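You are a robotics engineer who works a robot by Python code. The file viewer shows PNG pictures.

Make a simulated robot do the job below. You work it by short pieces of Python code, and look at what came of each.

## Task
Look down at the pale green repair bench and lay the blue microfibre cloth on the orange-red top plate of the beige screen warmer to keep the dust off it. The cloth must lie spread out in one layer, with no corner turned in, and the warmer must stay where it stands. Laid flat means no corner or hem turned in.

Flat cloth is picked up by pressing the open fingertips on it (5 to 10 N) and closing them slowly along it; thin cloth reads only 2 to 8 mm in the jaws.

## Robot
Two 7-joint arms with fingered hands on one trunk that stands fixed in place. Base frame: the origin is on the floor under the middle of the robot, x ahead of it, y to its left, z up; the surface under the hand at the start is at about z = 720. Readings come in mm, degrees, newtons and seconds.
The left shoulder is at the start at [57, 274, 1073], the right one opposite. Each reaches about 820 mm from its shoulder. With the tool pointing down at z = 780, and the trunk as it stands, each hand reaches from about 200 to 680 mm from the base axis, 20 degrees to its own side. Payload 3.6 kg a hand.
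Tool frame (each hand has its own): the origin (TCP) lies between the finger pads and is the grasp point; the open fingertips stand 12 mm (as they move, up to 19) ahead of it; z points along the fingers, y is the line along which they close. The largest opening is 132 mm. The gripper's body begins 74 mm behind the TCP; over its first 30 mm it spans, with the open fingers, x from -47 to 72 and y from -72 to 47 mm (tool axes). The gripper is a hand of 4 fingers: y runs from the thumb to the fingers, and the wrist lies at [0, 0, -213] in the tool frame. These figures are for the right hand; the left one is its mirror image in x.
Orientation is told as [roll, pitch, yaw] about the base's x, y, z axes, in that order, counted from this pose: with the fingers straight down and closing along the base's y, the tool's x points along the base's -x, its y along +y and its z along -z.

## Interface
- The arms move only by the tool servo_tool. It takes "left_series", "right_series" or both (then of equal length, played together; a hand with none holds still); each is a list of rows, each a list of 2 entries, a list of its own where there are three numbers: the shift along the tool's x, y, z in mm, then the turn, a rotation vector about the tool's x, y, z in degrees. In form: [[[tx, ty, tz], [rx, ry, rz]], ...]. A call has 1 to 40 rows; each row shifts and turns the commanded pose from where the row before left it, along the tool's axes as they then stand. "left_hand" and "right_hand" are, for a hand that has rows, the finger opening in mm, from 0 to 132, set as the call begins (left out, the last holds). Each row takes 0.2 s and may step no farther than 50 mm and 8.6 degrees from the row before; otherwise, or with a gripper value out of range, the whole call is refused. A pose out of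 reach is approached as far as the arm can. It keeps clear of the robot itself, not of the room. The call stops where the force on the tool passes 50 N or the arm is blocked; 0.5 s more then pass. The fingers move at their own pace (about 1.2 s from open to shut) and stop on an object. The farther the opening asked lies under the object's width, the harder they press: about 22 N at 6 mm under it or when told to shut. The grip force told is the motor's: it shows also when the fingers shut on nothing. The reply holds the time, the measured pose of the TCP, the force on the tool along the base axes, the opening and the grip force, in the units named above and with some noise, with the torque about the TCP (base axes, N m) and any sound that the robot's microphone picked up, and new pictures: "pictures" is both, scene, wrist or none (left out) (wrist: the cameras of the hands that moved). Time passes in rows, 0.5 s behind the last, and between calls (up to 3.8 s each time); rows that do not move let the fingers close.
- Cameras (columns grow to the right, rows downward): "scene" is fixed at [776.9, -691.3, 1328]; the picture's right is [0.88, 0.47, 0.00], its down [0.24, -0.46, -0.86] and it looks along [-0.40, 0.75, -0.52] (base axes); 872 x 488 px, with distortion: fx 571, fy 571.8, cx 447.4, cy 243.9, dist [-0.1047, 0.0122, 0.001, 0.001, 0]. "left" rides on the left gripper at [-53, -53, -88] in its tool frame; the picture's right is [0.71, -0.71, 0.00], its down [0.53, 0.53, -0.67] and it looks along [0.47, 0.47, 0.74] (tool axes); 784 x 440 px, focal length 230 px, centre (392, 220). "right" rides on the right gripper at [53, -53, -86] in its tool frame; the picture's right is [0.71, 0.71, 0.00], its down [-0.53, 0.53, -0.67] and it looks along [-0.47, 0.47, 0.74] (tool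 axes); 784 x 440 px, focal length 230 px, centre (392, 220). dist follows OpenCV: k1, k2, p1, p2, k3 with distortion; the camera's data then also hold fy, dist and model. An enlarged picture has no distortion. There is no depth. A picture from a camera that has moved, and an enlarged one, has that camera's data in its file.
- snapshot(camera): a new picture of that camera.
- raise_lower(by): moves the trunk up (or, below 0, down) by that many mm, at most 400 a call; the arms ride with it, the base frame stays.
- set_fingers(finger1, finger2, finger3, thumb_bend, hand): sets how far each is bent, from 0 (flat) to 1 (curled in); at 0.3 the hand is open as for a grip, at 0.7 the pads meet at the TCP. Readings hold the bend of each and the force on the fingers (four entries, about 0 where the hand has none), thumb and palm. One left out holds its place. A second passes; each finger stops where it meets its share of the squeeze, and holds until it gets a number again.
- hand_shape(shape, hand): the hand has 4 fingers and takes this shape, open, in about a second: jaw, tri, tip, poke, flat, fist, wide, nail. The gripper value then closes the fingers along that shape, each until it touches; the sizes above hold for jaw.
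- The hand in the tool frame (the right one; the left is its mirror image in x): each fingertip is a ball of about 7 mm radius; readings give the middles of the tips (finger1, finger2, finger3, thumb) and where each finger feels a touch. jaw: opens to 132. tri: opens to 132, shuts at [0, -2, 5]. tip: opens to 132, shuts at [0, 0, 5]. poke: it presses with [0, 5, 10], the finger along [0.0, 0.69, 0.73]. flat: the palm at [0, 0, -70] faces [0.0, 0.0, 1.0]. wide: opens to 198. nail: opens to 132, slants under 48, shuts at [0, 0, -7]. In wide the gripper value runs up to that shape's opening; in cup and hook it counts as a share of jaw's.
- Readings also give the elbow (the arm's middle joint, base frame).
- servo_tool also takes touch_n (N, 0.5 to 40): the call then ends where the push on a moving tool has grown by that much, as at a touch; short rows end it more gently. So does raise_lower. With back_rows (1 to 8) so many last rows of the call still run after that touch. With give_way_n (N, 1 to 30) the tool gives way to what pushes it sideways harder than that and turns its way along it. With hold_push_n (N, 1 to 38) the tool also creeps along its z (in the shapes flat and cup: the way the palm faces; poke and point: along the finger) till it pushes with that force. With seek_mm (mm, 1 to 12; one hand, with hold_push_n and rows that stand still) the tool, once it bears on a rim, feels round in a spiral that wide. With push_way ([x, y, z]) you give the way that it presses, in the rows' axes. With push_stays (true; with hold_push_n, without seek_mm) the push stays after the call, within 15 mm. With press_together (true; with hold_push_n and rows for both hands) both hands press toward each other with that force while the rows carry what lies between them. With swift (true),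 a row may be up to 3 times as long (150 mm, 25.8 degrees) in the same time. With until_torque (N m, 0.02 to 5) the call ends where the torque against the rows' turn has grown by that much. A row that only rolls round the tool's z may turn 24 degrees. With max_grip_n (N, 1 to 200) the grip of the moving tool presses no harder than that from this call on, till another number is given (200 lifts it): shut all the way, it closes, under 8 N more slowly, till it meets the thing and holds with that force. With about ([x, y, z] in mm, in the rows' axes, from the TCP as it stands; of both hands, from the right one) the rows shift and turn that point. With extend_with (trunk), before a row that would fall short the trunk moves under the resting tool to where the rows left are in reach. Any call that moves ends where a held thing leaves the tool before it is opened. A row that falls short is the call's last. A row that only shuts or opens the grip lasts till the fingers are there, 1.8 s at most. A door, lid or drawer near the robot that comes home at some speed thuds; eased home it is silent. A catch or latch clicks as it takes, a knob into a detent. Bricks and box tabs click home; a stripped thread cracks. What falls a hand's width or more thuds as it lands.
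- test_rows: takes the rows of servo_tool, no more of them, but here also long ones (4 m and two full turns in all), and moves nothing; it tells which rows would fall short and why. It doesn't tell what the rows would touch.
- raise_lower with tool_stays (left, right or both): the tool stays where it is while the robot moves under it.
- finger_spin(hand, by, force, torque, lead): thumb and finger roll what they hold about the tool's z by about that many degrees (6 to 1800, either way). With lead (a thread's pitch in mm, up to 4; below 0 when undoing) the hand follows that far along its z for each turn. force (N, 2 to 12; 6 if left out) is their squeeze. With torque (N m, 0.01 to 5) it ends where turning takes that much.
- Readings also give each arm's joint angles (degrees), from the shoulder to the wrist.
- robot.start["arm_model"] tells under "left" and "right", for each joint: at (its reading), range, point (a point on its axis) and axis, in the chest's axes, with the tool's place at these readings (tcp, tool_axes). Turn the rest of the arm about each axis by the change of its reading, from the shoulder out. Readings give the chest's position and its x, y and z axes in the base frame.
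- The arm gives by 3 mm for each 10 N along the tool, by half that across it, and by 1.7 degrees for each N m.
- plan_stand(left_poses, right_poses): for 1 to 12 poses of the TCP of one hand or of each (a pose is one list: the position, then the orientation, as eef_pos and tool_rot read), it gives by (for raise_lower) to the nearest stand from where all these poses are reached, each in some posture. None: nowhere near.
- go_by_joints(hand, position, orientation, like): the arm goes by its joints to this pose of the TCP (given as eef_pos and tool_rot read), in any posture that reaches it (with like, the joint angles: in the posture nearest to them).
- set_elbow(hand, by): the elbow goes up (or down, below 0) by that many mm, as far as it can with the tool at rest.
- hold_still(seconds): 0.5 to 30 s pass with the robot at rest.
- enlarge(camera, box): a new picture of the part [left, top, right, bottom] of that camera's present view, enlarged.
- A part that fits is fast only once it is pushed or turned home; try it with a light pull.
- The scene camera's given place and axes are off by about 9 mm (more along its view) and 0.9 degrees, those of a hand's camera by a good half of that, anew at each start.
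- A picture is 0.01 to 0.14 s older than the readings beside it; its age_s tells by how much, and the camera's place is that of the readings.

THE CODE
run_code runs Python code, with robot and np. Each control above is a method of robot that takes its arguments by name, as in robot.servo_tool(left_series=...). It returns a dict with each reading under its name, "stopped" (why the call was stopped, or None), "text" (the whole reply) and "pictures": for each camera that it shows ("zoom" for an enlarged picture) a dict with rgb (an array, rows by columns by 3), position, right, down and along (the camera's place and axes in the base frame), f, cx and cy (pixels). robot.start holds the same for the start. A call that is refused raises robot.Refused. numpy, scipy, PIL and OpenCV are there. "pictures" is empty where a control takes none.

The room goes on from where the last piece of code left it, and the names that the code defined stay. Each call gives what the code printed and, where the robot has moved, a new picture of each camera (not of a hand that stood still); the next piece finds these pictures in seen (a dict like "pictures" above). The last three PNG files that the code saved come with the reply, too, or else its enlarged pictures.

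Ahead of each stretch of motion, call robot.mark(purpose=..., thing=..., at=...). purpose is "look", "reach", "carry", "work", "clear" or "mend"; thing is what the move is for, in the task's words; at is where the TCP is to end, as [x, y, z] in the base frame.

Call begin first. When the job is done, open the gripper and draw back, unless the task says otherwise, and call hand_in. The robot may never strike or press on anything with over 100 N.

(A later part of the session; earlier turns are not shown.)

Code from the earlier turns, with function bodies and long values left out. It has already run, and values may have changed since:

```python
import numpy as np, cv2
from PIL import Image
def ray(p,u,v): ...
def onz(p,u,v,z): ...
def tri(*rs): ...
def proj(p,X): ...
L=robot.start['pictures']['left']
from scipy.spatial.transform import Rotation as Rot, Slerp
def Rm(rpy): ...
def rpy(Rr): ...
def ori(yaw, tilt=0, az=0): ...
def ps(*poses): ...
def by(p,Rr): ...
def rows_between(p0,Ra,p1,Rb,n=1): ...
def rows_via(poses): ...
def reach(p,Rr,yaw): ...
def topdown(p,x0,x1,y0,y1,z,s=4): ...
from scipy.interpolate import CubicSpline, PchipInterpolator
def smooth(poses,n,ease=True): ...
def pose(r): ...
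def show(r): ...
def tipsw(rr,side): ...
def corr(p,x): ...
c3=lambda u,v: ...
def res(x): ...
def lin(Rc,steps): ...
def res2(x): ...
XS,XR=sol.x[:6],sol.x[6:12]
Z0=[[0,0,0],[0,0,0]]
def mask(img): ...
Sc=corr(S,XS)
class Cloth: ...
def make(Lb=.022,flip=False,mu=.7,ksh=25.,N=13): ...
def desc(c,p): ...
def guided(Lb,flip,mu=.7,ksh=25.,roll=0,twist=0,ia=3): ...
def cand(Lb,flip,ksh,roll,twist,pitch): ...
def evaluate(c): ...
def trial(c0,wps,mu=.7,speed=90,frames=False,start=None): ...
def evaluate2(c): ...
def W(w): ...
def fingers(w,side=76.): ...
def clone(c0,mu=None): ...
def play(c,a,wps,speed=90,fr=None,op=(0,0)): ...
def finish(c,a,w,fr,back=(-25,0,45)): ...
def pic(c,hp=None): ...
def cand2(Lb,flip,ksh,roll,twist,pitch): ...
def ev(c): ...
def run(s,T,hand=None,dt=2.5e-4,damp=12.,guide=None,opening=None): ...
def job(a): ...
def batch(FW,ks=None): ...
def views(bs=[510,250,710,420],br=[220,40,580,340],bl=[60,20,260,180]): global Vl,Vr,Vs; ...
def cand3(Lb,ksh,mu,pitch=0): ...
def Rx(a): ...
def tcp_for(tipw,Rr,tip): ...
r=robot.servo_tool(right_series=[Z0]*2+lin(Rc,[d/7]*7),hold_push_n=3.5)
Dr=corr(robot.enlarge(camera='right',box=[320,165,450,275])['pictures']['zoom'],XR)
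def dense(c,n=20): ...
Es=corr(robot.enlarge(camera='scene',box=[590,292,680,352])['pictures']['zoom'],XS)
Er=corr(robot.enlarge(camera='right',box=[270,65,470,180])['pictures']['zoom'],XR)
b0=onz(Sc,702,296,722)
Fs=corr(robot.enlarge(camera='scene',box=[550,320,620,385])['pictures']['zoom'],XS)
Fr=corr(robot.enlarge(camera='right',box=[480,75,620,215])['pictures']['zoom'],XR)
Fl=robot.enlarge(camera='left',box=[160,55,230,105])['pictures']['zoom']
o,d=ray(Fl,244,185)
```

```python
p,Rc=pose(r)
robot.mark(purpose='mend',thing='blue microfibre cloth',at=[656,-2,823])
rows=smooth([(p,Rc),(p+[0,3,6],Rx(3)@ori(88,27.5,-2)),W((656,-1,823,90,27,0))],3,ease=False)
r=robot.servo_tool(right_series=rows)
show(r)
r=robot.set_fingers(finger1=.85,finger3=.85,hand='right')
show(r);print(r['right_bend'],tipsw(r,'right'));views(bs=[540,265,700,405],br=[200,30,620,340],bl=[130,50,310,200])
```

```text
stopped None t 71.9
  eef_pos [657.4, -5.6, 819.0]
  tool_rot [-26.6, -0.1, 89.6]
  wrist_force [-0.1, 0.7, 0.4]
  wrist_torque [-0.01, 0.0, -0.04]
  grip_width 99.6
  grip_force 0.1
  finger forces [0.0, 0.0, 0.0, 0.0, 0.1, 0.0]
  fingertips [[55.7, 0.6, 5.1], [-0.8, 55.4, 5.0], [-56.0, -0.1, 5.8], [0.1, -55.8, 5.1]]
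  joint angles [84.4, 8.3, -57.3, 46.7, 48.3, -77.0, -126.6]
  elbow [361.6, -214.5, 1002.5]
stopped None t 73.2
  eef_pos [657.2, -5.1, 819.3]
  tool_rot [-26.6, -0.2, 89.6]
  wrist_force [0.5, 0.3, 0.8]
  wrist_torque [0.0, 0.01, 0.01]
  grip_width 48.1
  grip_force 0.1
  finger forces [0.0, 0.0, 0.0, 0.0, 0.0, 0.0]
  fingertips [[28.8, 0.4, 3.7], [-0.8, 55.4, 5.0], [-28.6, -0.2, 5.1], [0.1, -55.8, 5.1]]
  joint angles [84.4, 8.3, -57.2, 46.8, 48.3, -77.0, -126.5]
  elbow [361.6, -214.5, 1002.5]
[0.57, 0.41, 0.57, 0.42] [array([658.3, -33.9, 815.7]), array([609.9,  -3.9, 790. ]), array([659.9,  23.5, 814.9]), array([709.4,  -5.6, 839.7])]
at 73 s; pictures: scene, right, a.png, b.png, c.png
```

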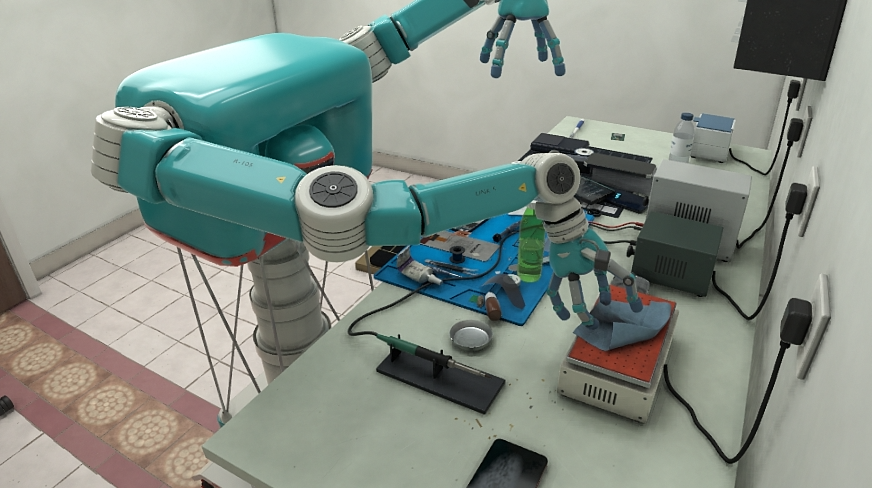

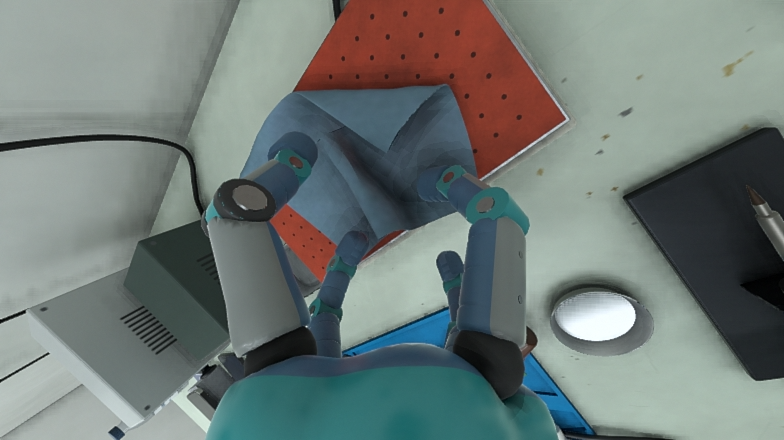

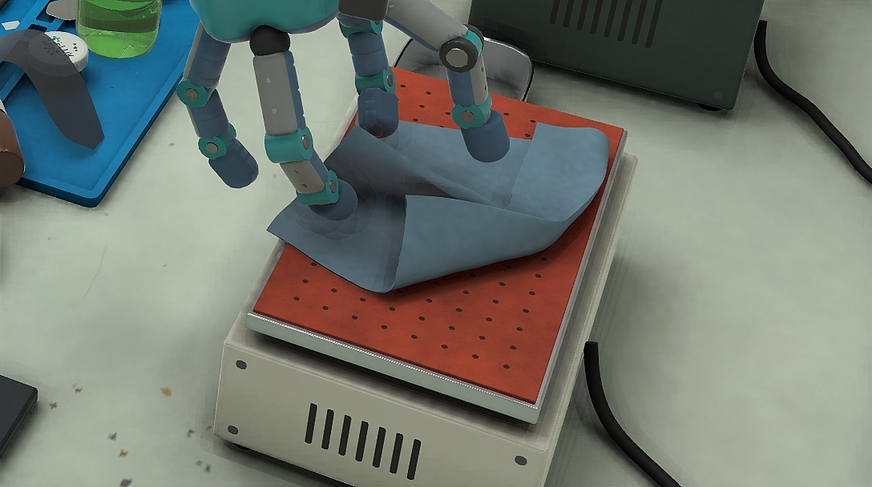

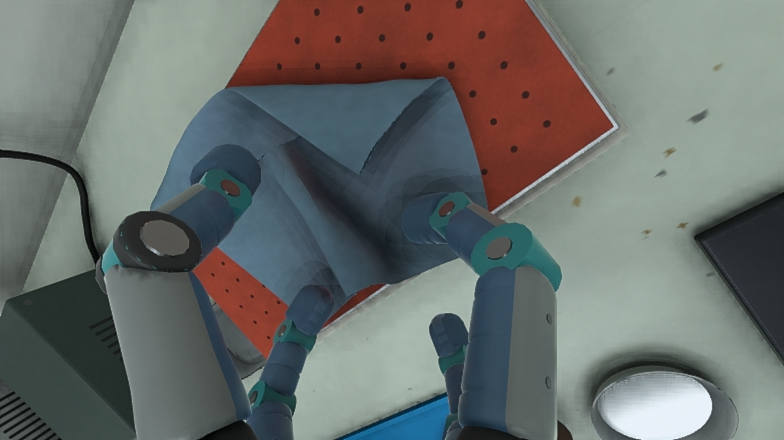

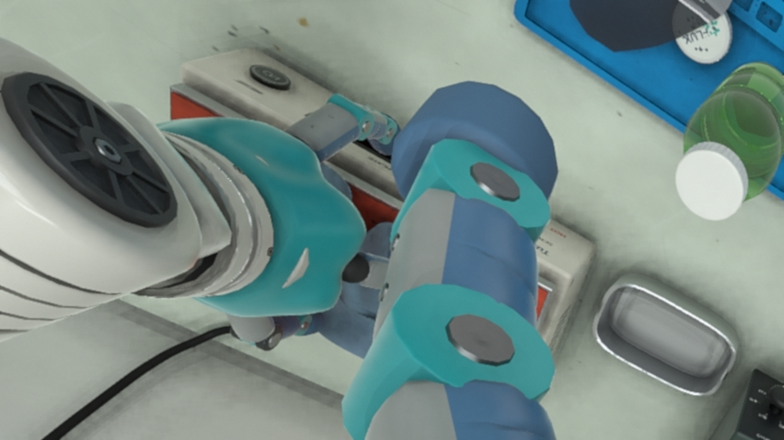

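```python
p,Rc=pose(r)
robot.mark(purpose='reach',thing='blue microfibre cloth',at=[653,-3,823])
r=robot.servo_tool(right_series=lin(Rc,[[-4,2,4],[0,0,0],[0,0,0],[0,0,0]]),right_hand=0)
show(r);print(r['right_bend'],tipsw(r,'right'));views(bs=[540,265,700,405],br=[260,80,560,320],bl=[130,50,310,200])
```

```text
stopped None t 74.5
  eef_pos [651.9, -3.4, 822.3]
  tool_rot [-26.6, -0.2, 89.6]
  wrist_force [0.3, -0.1, 0.1]
  wrist_torque [-0.01, 0.03, 0.03]
  grip_width 41.8
  grip_force 0.1
  finger forces [0.1, 0.0, 0.0, 0.0, 0.0, 0.0]
  fingertips [[12.9, -0.1, 5.9], [0.0, 39.2, 4.8], [-11.3, 0.5, 5.4], [-0.8, -35.2, 5.2]]
  joint angles [84.4, 8.7, -57.2, 48.6, 48.2, -78.1, -125.5]
  elbow [357.7, -213.7, 1004.5]
[0.66, 0.5, 0.67, 0.53] [array([654.5, -16.3, 817. ]), array([619. ,  -3.1, 800.5]), array([653.9,   7.9, 817.3]), array([685.7,  -2.9, 833.4])]
at 75 s; pictures: scene, right, a.png, b.png, c.png
```

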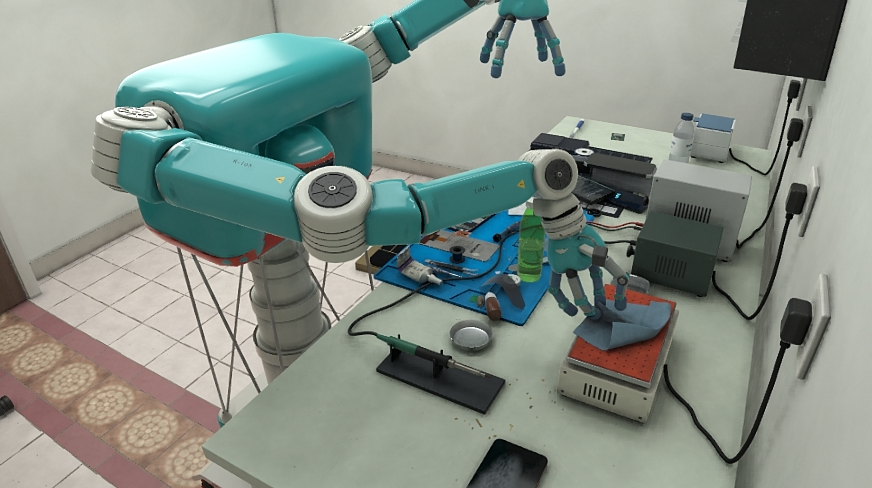

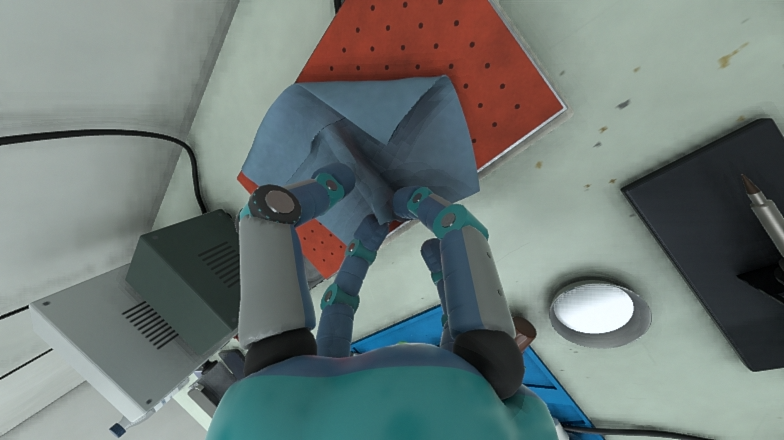

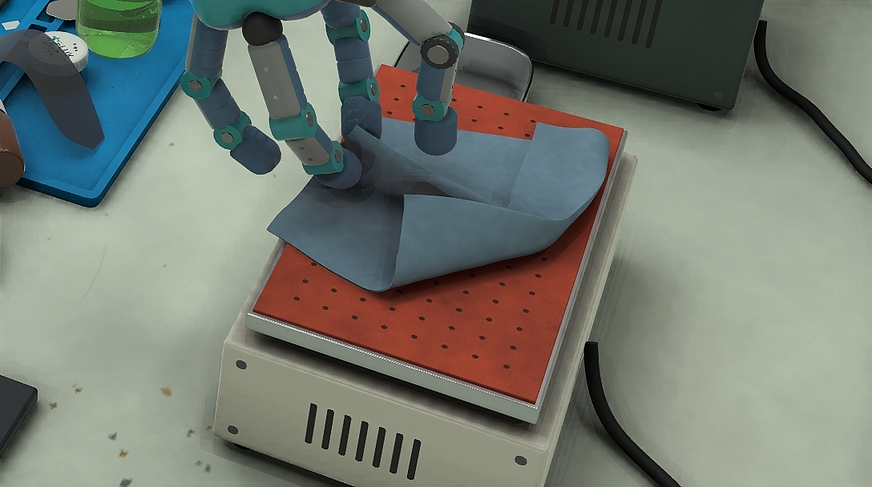

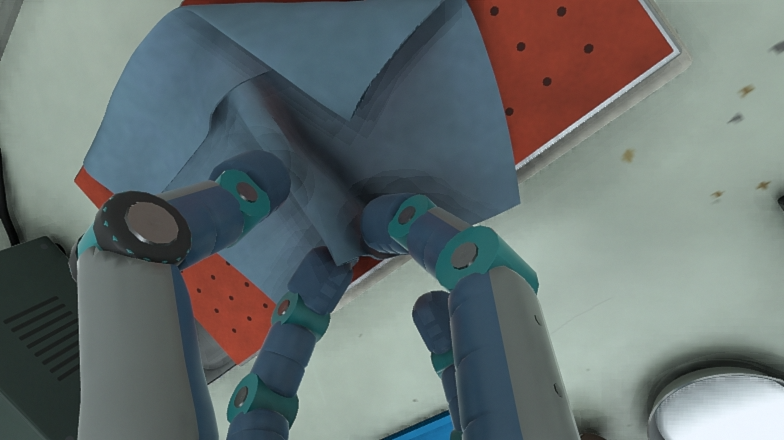

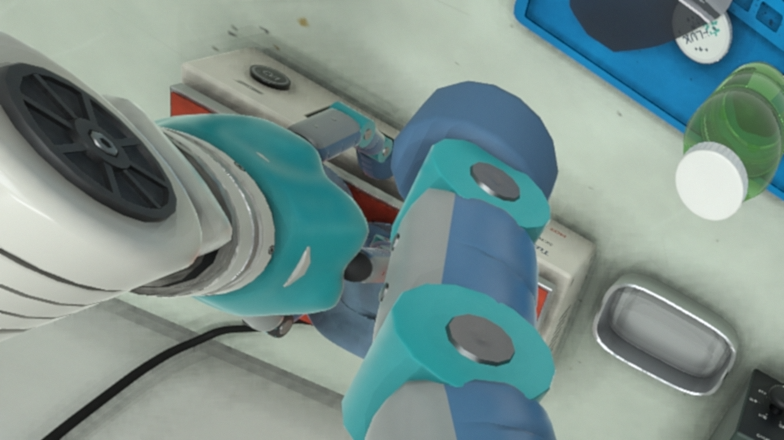

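```python
p,Rc=pose(r)
robot.mark(purpose='work',thing='blue microfibre cloth',at=[630,-8,819])
r=robot.servo_tool(right_series=[Z0]*2+smooth([(p,Rc),(p+[-22,-5,-3],Rc)],6))
show(r);print(r['right_bend'],tipsw(r,'right'));views(bs=[540,265,700,405],br=[240,50,580,330],bl=[130,50,310,200])
```

```text
stopped None t 76.7
  eef_pos [632.5, -8.5, 820.1]
  tool_rot [-26.6, -0.2, 89.5]
  wrist_force [0.7, 0.1, 0.1]
  wrist_torque [-0.01, -0.04, -0.01]
  grip_width 0.0
  grip_force 0.1
  finger forces [0.1, 0.0, 0.1, 0.0, 0.1, 0.0]
  fingertips [[7.5, -0.2, 10.0], [-0.3, 8.9, 6.2], [-6.2, 0.9, 10.5], [-0.2, -11.4, 7.1]]
  joint angles [81.4, 12.5, -57.8, 59.4, 47.0, -81.8, -120.6]
  elbow [360.8, -238.0, 992.0]
[0.66, 0.68, 0.66, 0.69] [array([637.1, -16. , 811.2]), array([627.3,  -8.1, 810.6]), array([636.5,  -2.3, 810.3]), array([645.9,  -8.4, 818.9])]
at 77 s; pictures: scene, right, a.png, b.png, c.png
```

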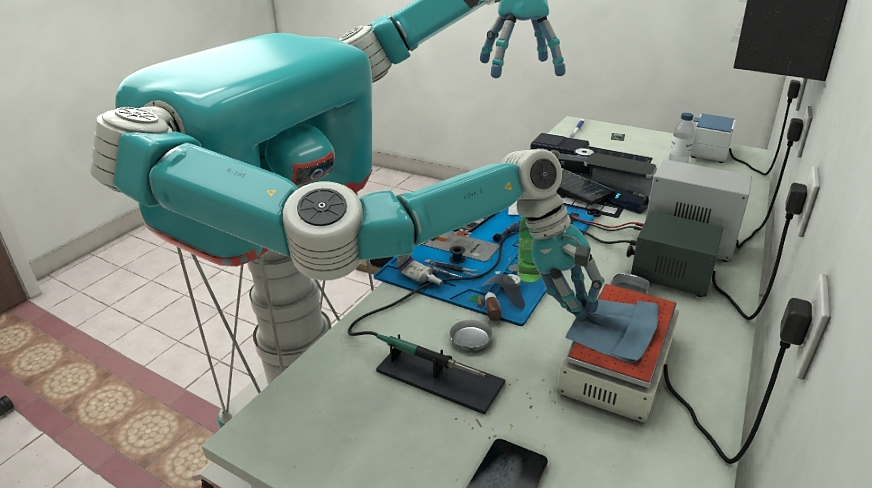

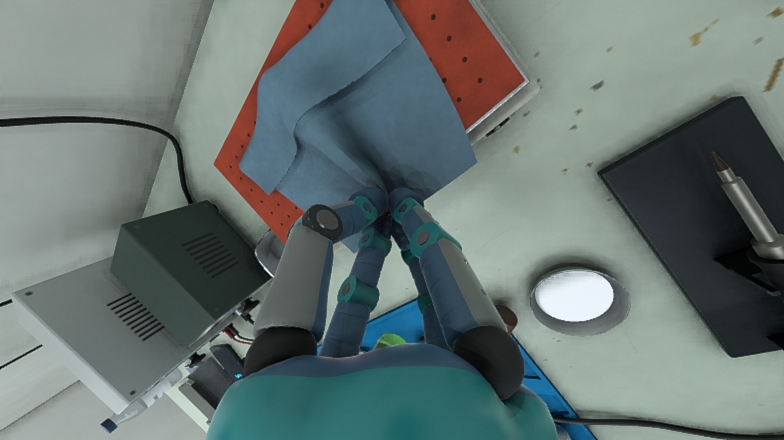

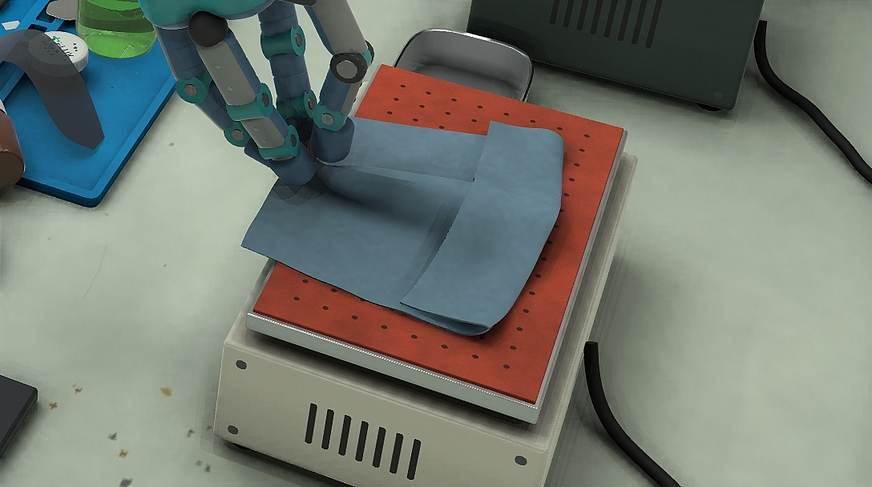

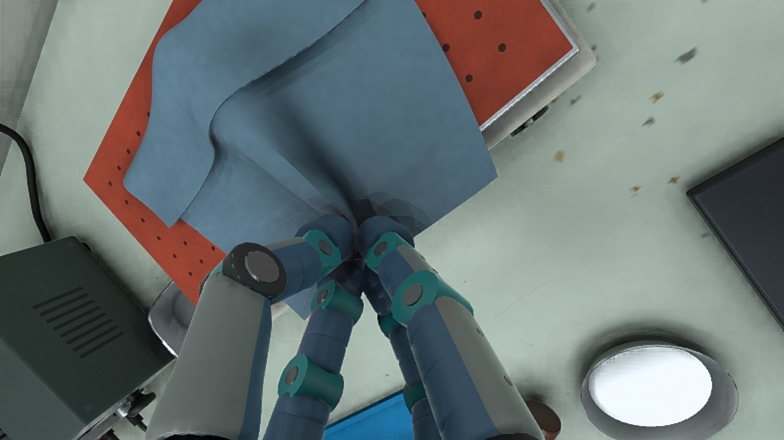

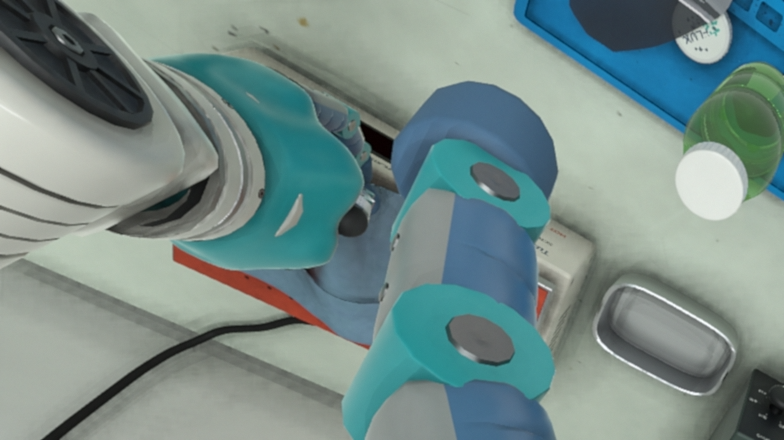

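```python
Gr=corr(seen['right'],XR)
Image.fromarray(np.hstack([topdown(Vs,590,790,-110,120,797,3),topdown(Gr,590,790,-110,120,797,3)])).save('a.png')
for nm,a_,b_ in [('RR',(241,246),(477,162)),('FR',(400,302),(405,39)),('FL',(491,122),(268,194)),('foldL',(560,135),(240,168)),('hem bump',(473,181),(296,122))]:
    print(nm,tri(ray(Vs,*a_),ray(Gr,*b_)))
print('RL',onz(Vr,305,320,793),onz(Vr,274,306,795))
```

```text
RR (array([625. , -59.9, 793.4]), [1.2193705642819723, 1.2193705642816202])
FR (array([694.9, -68.3, 796.9]), [0.8952161001506631, 0.8952161001504875])
FL (array([701.8,  69.9, 798. ]), [0.6169605112632273, 0.6169605112629458])
foldL (array([731.5,  75.5, 796.8]), [0.9088648141485101, 0.908864814148606])
hem bump (array([706.2,  -0.3, 814.7]), [1.2069027760444364, 1.2069027760444275])
RL [623.8  47.7 793. ] [638.8  54.9 795. ]
at 77 s; pictures: a.png
```

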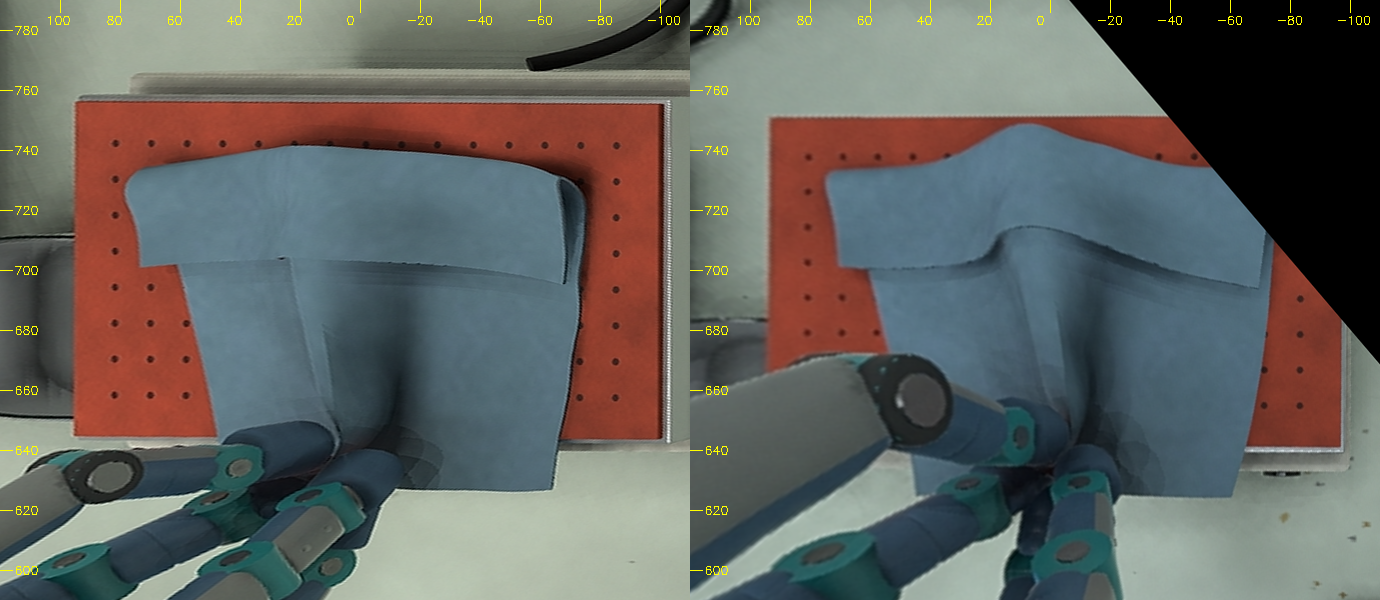

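```python
def hori(az,tilt,roll=0): return ori(90+az,tilt,az)@Rot.from_euler('z',roll,degrees=True).as_matrix()
def hand_pts(p,Rr,side,w,sr=96):
    P=[];sx=1 if side=='right' else -1
    def seg(a,b,r_,n,name):
        for t in np.linspace(0,1,n): P.append((np.array(a)*(1-t)+np.array(b)*t,r_,name))
    for sg,nm in ((1,'f2'),(-1,'th')):
        k=(0,sg*(38+.33*w),-25-.12*w);tp=np.array([0,sg*(7+w/2),5.])
        P.append((tp,7.5,nm+'tip'));seg(tp*.75+np.array(k)*.25,k,10,4,nm);seg(k,(0,sg*33,-75),11,4,nm)
    for sg in (1,-1):
        seg((sg*sr,0,-9 if sr>85 else 4),(sg*33,0,-75),11,9,'side%+d'%sg)
    seg((0,0,-105),(0,0,-120),48,2,'body');seg((0,0,-140),(0,0,-180),42,3,'neck');P.append((np.array([0,0,-213.]),58,'wrist'));P.append((np.array([sx*58,-58,-98.]),25,'cam'))
    return np.array([p+Rr@a for a,_,_ in P]),np.array([b for _,b,_ in P]),[c for _,_,c in P]
ENV={'plate':([641,-99,785],[758,102,796]),'body':([634.5,-104,720],[764,107,778.5]),'button':([630,-87,741],[635,-66,762]),'bench':([255,-415,600],[890,900,722]),'bottle':([462,130,720],[518,190,850]),'cap':([473,140,850],[507,174,888]),'green':([655,240,720],[800,380,815]),'iron':([370,-190,720],[570,-110,778]),'dish':([455,-90,720],[540,-10,738]),'mat':([250,20,720],[531,450,750]),'tray':([650,110,720],[730,210,745]),'wall':([860,-500,720],[1000,500,1400])}
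def clear(A,B=None):
    out=[]
    for H,nm in ((A,'R'),(B,'L')):
        if H is None: continue
        for k,(lo,hi) in ENV.items():
            d=np.linalg.norm(H[0]-np.clip(H[0],lo,hi),axis=1)-H[1];i=d.argmin();out.append((round(float(d[i]),1),nm,H[2][i],k))
    if B is not None:
        d=np.linalg.norm(A[0][:,None]-B[0][None],axis=2)-A[1][:,None]-B[1][None];i,j=np.unravel_index(d.argmin(),d.shape);out.append((round(float(d[i,j]),1),'RL',A[2][i],B[2][j]))
    return sorted(out)
f2=lambda w:np.array([0,7+w/2,5.])
for azR,rollR,azL,rollL in [(30,30,-15,0),(30,-30,-15,0),(30,25,-15,10),(30,-25,-15,-10),(35,20,-15,10),(35,-20,-15,-10),(30,0,-15,30),(30,0,-15,-30)]:
    RR_,RL_=hori(azR,46,rollR),hori(azL,43,rollL)
    A=hand_pts(tcp_for([627,-55,784],RR_,f2(36)),RR_,'right',36);B=hand_pts(tcp_for([627,42,784],RL_,f2(36)),RL_,'left',36)
    print(azR,rollR,azL,rollL,'f2dirR',np.round(RR_[:,1],2).tolist(),[c for c in clear(A,B) if c[2]!='f2tip'][:4])
```

```text
30 30 -15 0 f2dirR [-0.77, 0.13, -0.62] [(-0.1, 'RL', 'side-1', 'side+1'), (38.9, 'L', 'wrist', 'cap'), (39.1, 'R', 'f2', 'iron'), (41.8, 'R', 'side+1', 'bench')]
30 -30 -15 0 f2dirR [-0.27, -0.73, -0.62] [(7.6, 'RL', 'f2', 'side+1'), (16.3, 'R', 'f2', 'button'), (23.8, 'R', 'side-1', 'mat'), (29.4, 'R', 'f2', 'iron')]
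30 25 -15 10 f2dirR [-0.76, 0.05, -0.65] [(-6.3, 'RL', 'f2', 'side+1'), (37.7, 'R', 'f2', 'iron'), (40.3, 'L', 'side+1', 'button'), (41.5, 'L', 'wrist', 'cap')]
30 -25 -15 -10 f2dirR [-0.33, -0.68, -0.65] [(4.7, 'RL', 'th', 'side+1'), (16.3, 'R', 'f2', 'button'), (28.9, 'R', 'f2', 'iron'), (30.5, 'R', 'side-1', 'mat')]
35 20 -15 10 f2dirR [-0.73, -0.09, -0.68] [(-6.7, 'RL', 'side-1', 'side+1'), (33.7, 'R', 'f2', 'iron'), (40.3, 'L', 'side+1', 'button'), (41.5, 'L', 'wrist', 'cap')]
35 -20 -15 -10 f2dirR [-0.34, -0.65, -0.68] [(5.2, 'RL', 'th', 'side+1'), (16.1, 'R', 'f2', 'button'), (28.7, 'R', 'f2', 'iron'), (34.2, 'R', 'side-1', 'mat')]
30 0 -15 30 f2dirR [-0.6, -0.35, -0.72] [(-9.3, 'RL', 'side-1', 'side+1'), (17.0, 'R', 'f2', 'button'), (30.5, 'R', 'f2', 'iron'), (40.5, 'L', 'side+1', 'dish')]
30 0 -15 -30 f2dirR [-0.6, -0.35, -0.72] [(-15.2, 'RL', 'th', 'side+1'), (17.0, 'R', 'f2', 'button'), (29.1, 'L', 'wrist', 'cap'), (29.7, 'L', 'side-1', 'tray')]
at 77 s; pictures: none, as the robot has not moved
```

```python
res_=[]
for azR in (20,30,40):
  for rollR in (-30,-15,0,15,30):
    for azL in (-15,-22,-28):
      for rollL in (-30,-15,0,15,30):
        RR_,RL_=hori(azR,47,rollR),hori(azL,43,rollL)
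        A=hand_pts(tcp_for([634,-83,806],RR_,f2(0)),RR_,'right',0,80);m=[]
        for tip,w,sr in (([627,42,784],36,96),([630,42,798],36,96),([642,38,810],0,80)):
            B=hand_pts(tcp_for(tip,RL_,f2(w)),RL_,'left',w,sr);m+=[c for c in clear(A,B) if c[2] not in('f2tip','thtip') and not(c[2]=='f2' and c[3] in('plate','body','button'))]
        A0=hand_pts(tcp_for([627,-55,784],RR_,f2(36)),RR_,'right',36);m+=[c for c in clear(A0) if c[2] not in('f2tip','thtip')and not(c[2]=='f2' and c[3] in('plate','body'))]
        res_.append((sorted(m)[0],azR,rollR,azL,rollL))
res_.sort(key=lambda a:-a[0][0])
for x in res_[:25]: print(x)
```

```text
((12.5, 'RL', 'side-1', 'th'), 30, 30, -22, 15)
((12.4, 'RL', 'side-1', 'side+1'), 40, -30, -22, 0)
((10.5, 'RL', 'side-1', 'side+1'), 20, 30, -28, 0)
((10.3, 'RL', 'side-1', 'side+1'), 20, 15, -28, 15)
((9.9, 'RL', 'th', 'side+1'), 40, -15, -15, 0)
((9.8, 'RL', 'side-1', 'side+1'), 40, 30, -28, 15)
((9.2, 'RL', 'f2', 'side+1'), 20, 30, -15, 15)
((9.1, 'RL', 'side-1', 'side+1'), 30, 15, -22, 30)
((9.0, 'RL', 'side-1', 'th'), 30, 30, -28, 15)
((8.7, 'RL', 'side-1', 'th'), 40, 30, -15, 30)
((8.3, 'RL', 'side-1', 'side+1'), 30, 30, -15, 15)
((7.5, 'RL', 'side-1', 'side+1'), 20, 0, -28, 30)
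((7.4, 'RL', 'side-1', 'side+1'), 40, 15, -28, 30)
((6.8, 'RL', 'side-1', 'th'), 30, 15, -28, 30)
((6.4, 'RL', 'side-1', 'side+1'), 30, -30, -22, 0)
((6.3, 'RL', 'th', 'side+1'), 20, -30, -15, 0)
((6.2, 'RL', 'side-1', 'th'), 20, 30, -22, 15)
((5.3, 'RL', 'side-1', 'side+1'), 20, 30, -22, 0)
((5.1, 'RL', 'side-1', 'side+1'), 20, 15, -22, 15)
((5.1, 'L', 'side-1', 'plate'), 30, 0, -15, -15)
((5.1, 'RL', 'side-1', 'side+1'), 40, -30, -28, 0)
((5.1, 'L', 'side-1', 'plate'), 40, 0, -15, -15)
((4.7, 'RL', 'side-1', 'side+1'), 40, 30, -22, 15)
((4.3, 'RL', 'side-1', 'th'), 40, 30, -22, 30)
((4.2, 'RL', 'th', 'side+1'), 30, -30, -15, 0)
at 77 s; pictures: none, as the robot has not moved
```

```python
from scipy.optimize import differential_evolution
shR=np.array([58,-275.7,1066]);shL=np.array([58,276.5,1066])
def cost(x,verbose=False):
    azR,tR,rollR,azL,tL,rollL=x
    RR_,RL_=hori(azR,tR,rollR),hori(azL,tL,rollL);m=[]
    flt=lambda cs:[c for c in cs if c[2] not in('f2tip','thtip') and not(c[2]=='f2' and c[3] in('plate','body'))]
    A=hand_pts(tcp_for([634,-86,806],RR_,f2(0)),RR_,'right',0,80)
    for tip,w,sr in (([627,42,784],36,96),([630,42,798],36,96),([642,38,810],0,90)):
        m+=flt(clear(A,hand_pts(tcp_for(tip,RL_,f2(w)),RL_,'left',w,sr)))
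    m+=flt(clear(hand_pts(tcp_for([627,-55,784],RR_,f2(36)),RR_,'right',36)))
    for w,sr,tx,tz in ((0,80,631,798),(36,96,620,786)):
        m+=flt(clear(hand_pts(tcp_for([tx,-62,tz],RR_,f2(w)),RR_,'right',w,sr),hand_pts(tcp_for([tx,64,tz],RL_,f2(w)),RL_,'left',w,sr)))
    if verbose: print(sorted(m)[:6])
    return -sorted(m)[0][0]+.08*(abs(rollR)+abs(rollL))
for seed in range(4):
    o=differential_evolution(cost,[(10,45),(40,58),(-40,40),(-35,-5),(38,55),(-40,40)],seed=seed,maxiter=25,popsize=10,polish=False)
    print(o.x,o.fun);cost(o.x,True)
```

```text
[ 35.7  41.1  13.5  -7.6  39.4 -29.3] -16.270762650597263
[(19.7, 'RL', 'side-1', 'f2'), (20.4, 'RL', 'side-1', 'f2'), (20.4, 'RL', 'side-1', 'side+1'), (20.6, 'RL', 'side-1', 'side+1'), (20.8, 'L', 'side-1', 'body'), (25.6, 'R', 'f2', 'iron')]
[ 40.2  45.2  17.3  -7.4  38.5 -31.6] -17.489642742096468
[(21.4, 'L', 'side-1', 'body'), (22.2, 'RL', 'side-1', 'side+1'), (22.3, 'RL', 'side-1', 'f2'), (22.9, 'RL', 'side-1', 'side+1'), (23.1, 'R', 'f2', 'iron'), (23.1, 'RL', 'side-1', 'side+1')]
[ 29.7  56.5  38.2 -34.7  38.5   3.4] -19.476976433206364
[(22.8, 'RL', 'side-1', 'th'), (23.2, 'RL', 'side-1', 'th'), (23.3, 'L', 'neck', 'cap'), (23.6, 'RL', 'side-1', 'side+1'), (23.9, 'RL', 'side-1', 'side+1'), (25.7, 'R', 'side+1', 'bench')]
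[ 44.8  43.   19.   -6.6  39.2 -31.2] -17.685573005402503
[(21.7, 'L', 'side-1', 'body'), (22.8, 'RL', 'th', 'side+1'), (23.1, 'R', 'f2', 'iron'), (24.0, 'RL', 'side-1', 'f2'), (24.0, 'RL', 'side-1', 'side+1'), (25.3, 'RL', 'side-1', 'side+1')]
at 77 s; pictures: none, as the robot has not moved
```

```python
def smooth2(poses,n,ramp=3):
    ps_=np.array([p for p,_ in poses],float);Rs=Rot.from_matrix([r for _,r in poses])
    d=[max(np.linalg.norm(ps_[i+1]-ps_[i]),3*np.degrees((Rs[i].inv()*Rs[i+1]).magnitude()),1e-3) for i in range(len(poses)-1)]
    t=np.r_[0,np.cumsum(d)];t/=t[-1];cs=PchipInterpolator(t,ps_);sl=Slerp(t,Rs)
    k=np.arange(1,n+1);v=np.minimum(1,np.minimum(k,k[::-1])/(ramp+1.));u=np.clip(np.r_[0,np.cumsum(v)]/v.sum(),0,1)
    pts=[(cs(s),sl(s).as_matrix()) for s in u];rows=rows_via(pts)
    ml=max(np.linalg.norm(r[0]) for r in rows);mr=max(np.linalg.norm(r[1]) for r in rows)
    assert ml<50 and mr<8.6,(ml,mr)
    return rows,pts
def poseL(r): return (np.array(r['left_eef_pos'],float),Rm(r['left_tool_rot']))
robot.mark(purpose='clear',thing='blue microfibre cloth',at=[632,-8,820])
r=robot.hand_shape(shape='tip',hand='right')
robot.mark(purpose='reach',thing='blue microfibre cloth',at=[629,-52,800])
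r=robot.hand_shape(shape='tip',hand='left')
show(r);views(bs=[540,265,700,405],br=[240,30,580,330],bl=[130,50,310,200])
Gr=corr(robot.snapshot(camera='right')['pictures']['right'],XR)
Image.fromarray(np.hstack([topdown(Vs,590,790,-110,120,796,3),topdown(Gr,590,790,-110,120,796,3)])).save('c.png')
```

```text
stopped None t 78.5
  eef_pos [632.3, -8.1, 820.1]
  tool_rot [-26.6, -0.2, 89.6]
  wrist_force [0.3, 0.0, 0.4]
  wrist_torque [-0.03, 0.01, 0.01]
  grip_width 132.0
  grip_force 0.1
  finger forces [0.0, 0.1, 0.0, 0.0, 0.1, 0.0]
  fingertips [[92.3, 0.4, -5.4], [0.4, 73.1, 5.4], [-91.4, 0.3, -5.1], [0.0, -73.0, 5.4]]
  joint angles [81.4, 12.5, -57.8, 59.4, 47.1, -81.8, -120.6]
  elbow [360.8, -238.0, 992.0]
at 78 s; pictures: scene, right, a.png, b.png, c.png
```

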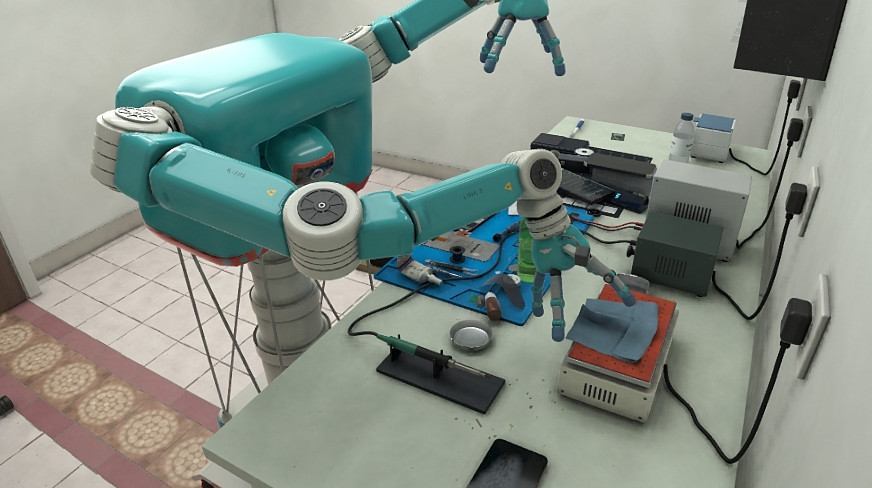

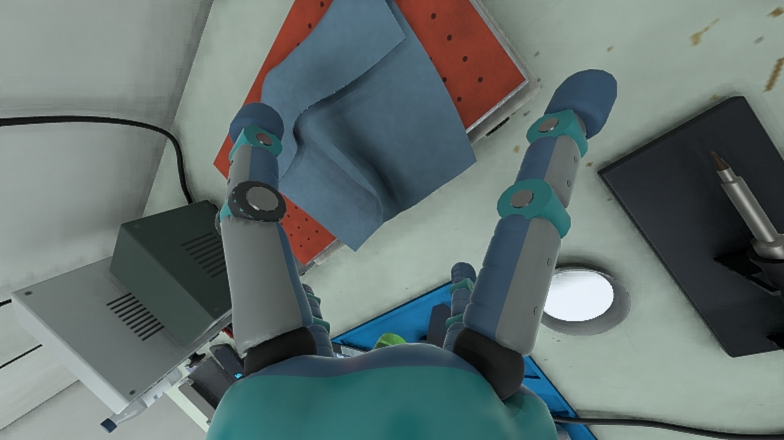

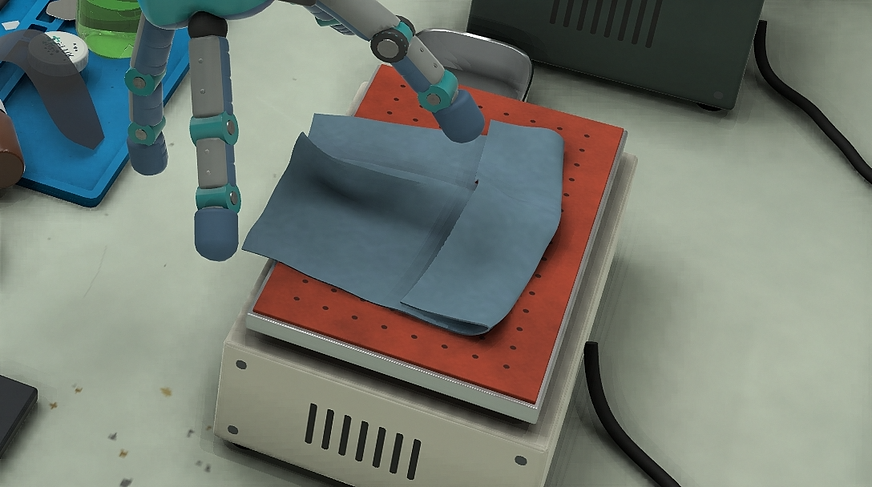

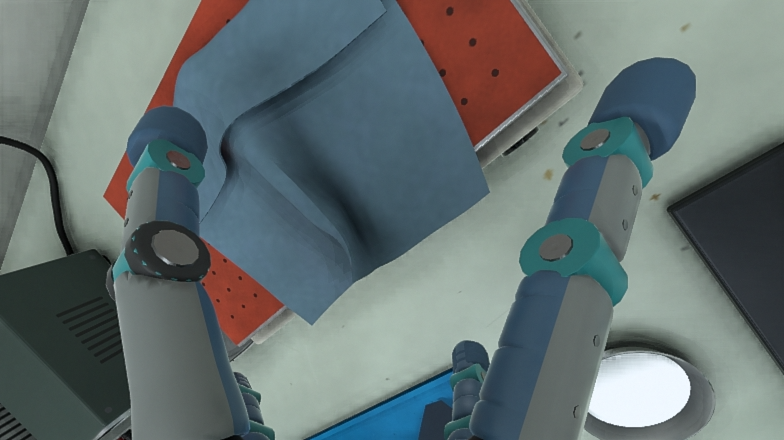

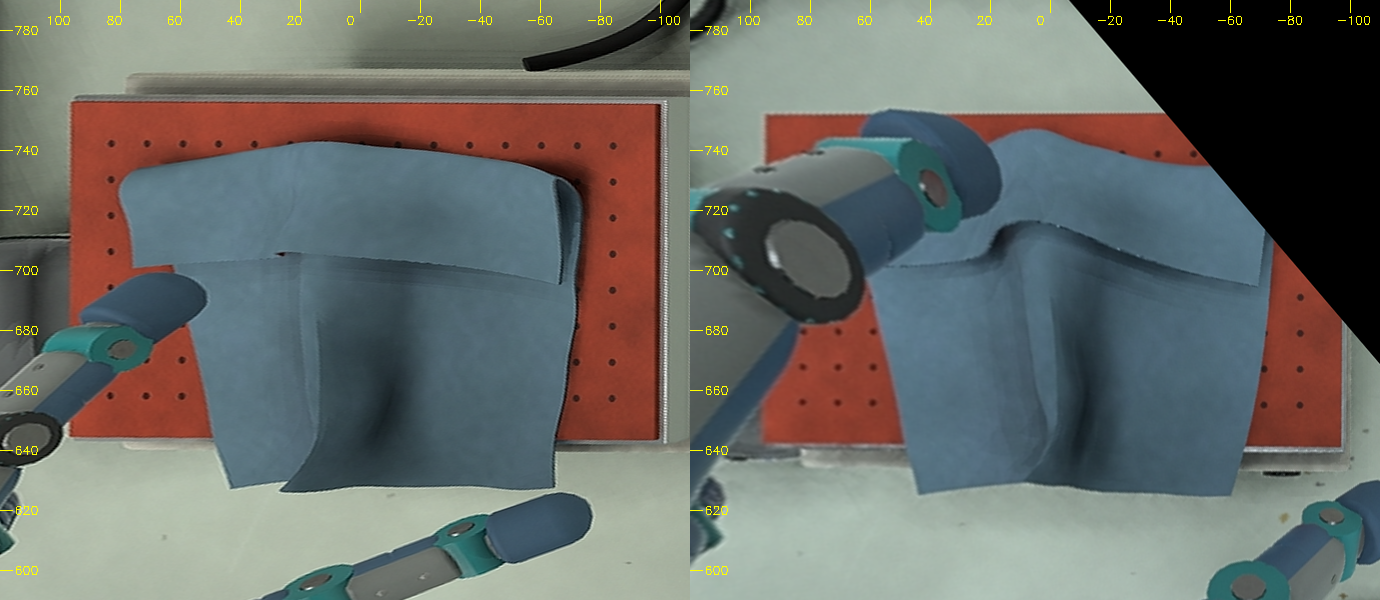

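```python
p,Rc=pose(r);pl_=poseL(r)
OR_=hori(36,43,15);OL_=hori(-8,40,-30)
wR=[(p,Rc),(np.array([618,-38,812.]),hori(20,36,8)),(tcp_for([612,-58,780],OR_,f2(36)),OR_)]
wL=[pl_,(np.array([470,200,1080.]),ori(-30,8,-8)),(np.array([530,165,1030.]),ori(45,22,-8)),(np.array([590,125,960.]),OL_)]
n=31
rowsL,ptsL=smooth2(wL,n,ramp=3);rowsR,ptsR=smooth2(wR,19,ramp=4)
sc=[ptsR[-1],(tcp_for([624,-55.5,782],OR_,f2(36)),OR_)]
rs2,pt2=smooth2(sc,4,ramp=1)
rowsR=[Z0]*8+rowsR+rs2;ptsR=[ptsR[0]]*8+ptsR+pt2[1:]
mins=[]
for k,(a_,b_) in enumerate(zip(ptsR,ptsL)):
    w=max(36,132-22*k)
    mins.append([c for c in clear(hand_pts(*a_,'right',w),hand_pts(*b_,'left',w))][0])
print(sorted(mins)[:8])
print(robot.test_rows(right_series=rowsR,left_series=rowsL)['text'])
```

```text
[(3.6, 'R', 'f2tip', 'body'), (5.4, 'R', 'f2tip', 'body'), (9.2, 'R', 'f2tip', 'body'), (9.4, 'R', 'thtip', 'plate'), (9.8, 'R', 'thtip', 'plate'), (9.8, 'R', 'thtip', 'plate'), (10.5, 'R', 'thtip', 'plate'), (11.5, 'R', 'thtip', 'plate')]
every row is in reach
left fingertips at the last pose, as now bent (base frame): [[561.0, 211.0, 936.0], [541.0, 95.0, 916.0], [609.0, 40.0, 997.0], [647.0, 154.0, 998.0]]
right fingertips at the last pose, as now bent (base frame): [[673.0, -136.0, 789.0], [588.0, -65.0, 749.0], [597.0, 27.0, 821.0], [693.0, -35.0, 846.0]]
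at 78 s; pictures: scene
```

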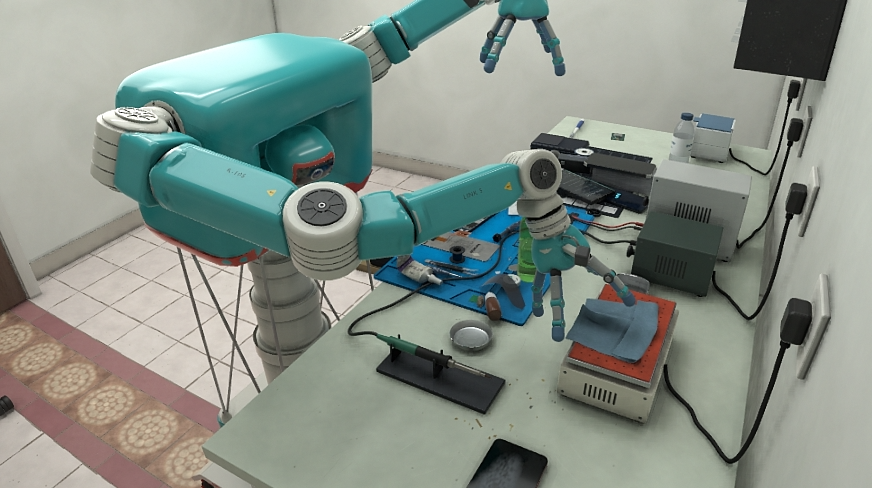

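```python
wR=[(p,Rc),(np.array([618,-38,812.]),hori(20,36,8)),(tcp_for([612,-58,781],OR_,f2(36)),OR_),(tcp_for([621,-56,782],OR_,f2(36)),OR_)]
rowsR,ptsR=smooth2(wR,31,ramp=8)
print(sorted(clear(hand_pts(*a_,'right',max(36,132-15*k)),hand_pts(*b_,'left',max(36,132-15*k)))[0] for k,(a_,b_) in enumerate(zip(ptsR,ptsL)))[:3])
robot.mark(purpose='reach',thing='blue microfibre cloth',at=[float(x) for x in wR[-1][0]])
r=robot.servo_tool(right_series=rowsR,left_series=rowsL,right_hand=36,left_hand=36,max_grip_n=200)
show(r);print(r['left_eef_pos'],r['left_tool_rot'],r['left_elbow'],r['left_joint angles'],r['left_fingertips']);print(tipsw(r,'right'))
views(bs=[530,285,640,385],br=[280,110,540,310],bl=[200,20,600,320])
```

```text
[(6.4, 'R', 'f2tip', 'body'), (7.0, 'R', 'f2tip', 'body'), (8.0, 'R', 'f2tip', 'body')]
stopped None t 85.2
  eef_pos [633.5, -54.3, 801.8]
  tool_rot [-42.3, -10.3, 115.3]
  wrist_force [0.7, 0.7, -0.6]
  wrist_torque [0.0, -0.01, -0.01]
  grip_width 35.3
  grip_force 0.0
  finger forces [0.0, 0.0, 0.0, 0.0, 0.0, 0.0]
  fingertips [[96.2, 0.7, -10.1], [-0.5, 24.4, 5.0], [-92.7, 0.3, -5.4], [0.0, -24.8, 5.1]]
  joint angles [65.8, 32.1, -55.8, 82.3, 50.2, -54.6, -139.7]
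  elbow [335.6, -362.8, 945.2]
[589.4, 124.1, 961.6] [-36.1, 18.8, 105.9] [315.8, 388.9, 1203.5] [114.9, 51.6, -100.5, 103.1, -108.1, 56.3, 108.0] [[-93.6, 0.2, -5.8], [0.3, 25.4, 4.8], [95.5, -0.1, -9.3], [-0.3, -25.5, 4.6]]
[array([ 667.9, -144.1,  791.5]), array([618.5, -56.9, 782.1]), array([591.3,  25.9, 822.1]), array([654.2, -47.1, 814.5])]
at 85 s; pictures: scene, right, left, a.png, b.png, c.png
```

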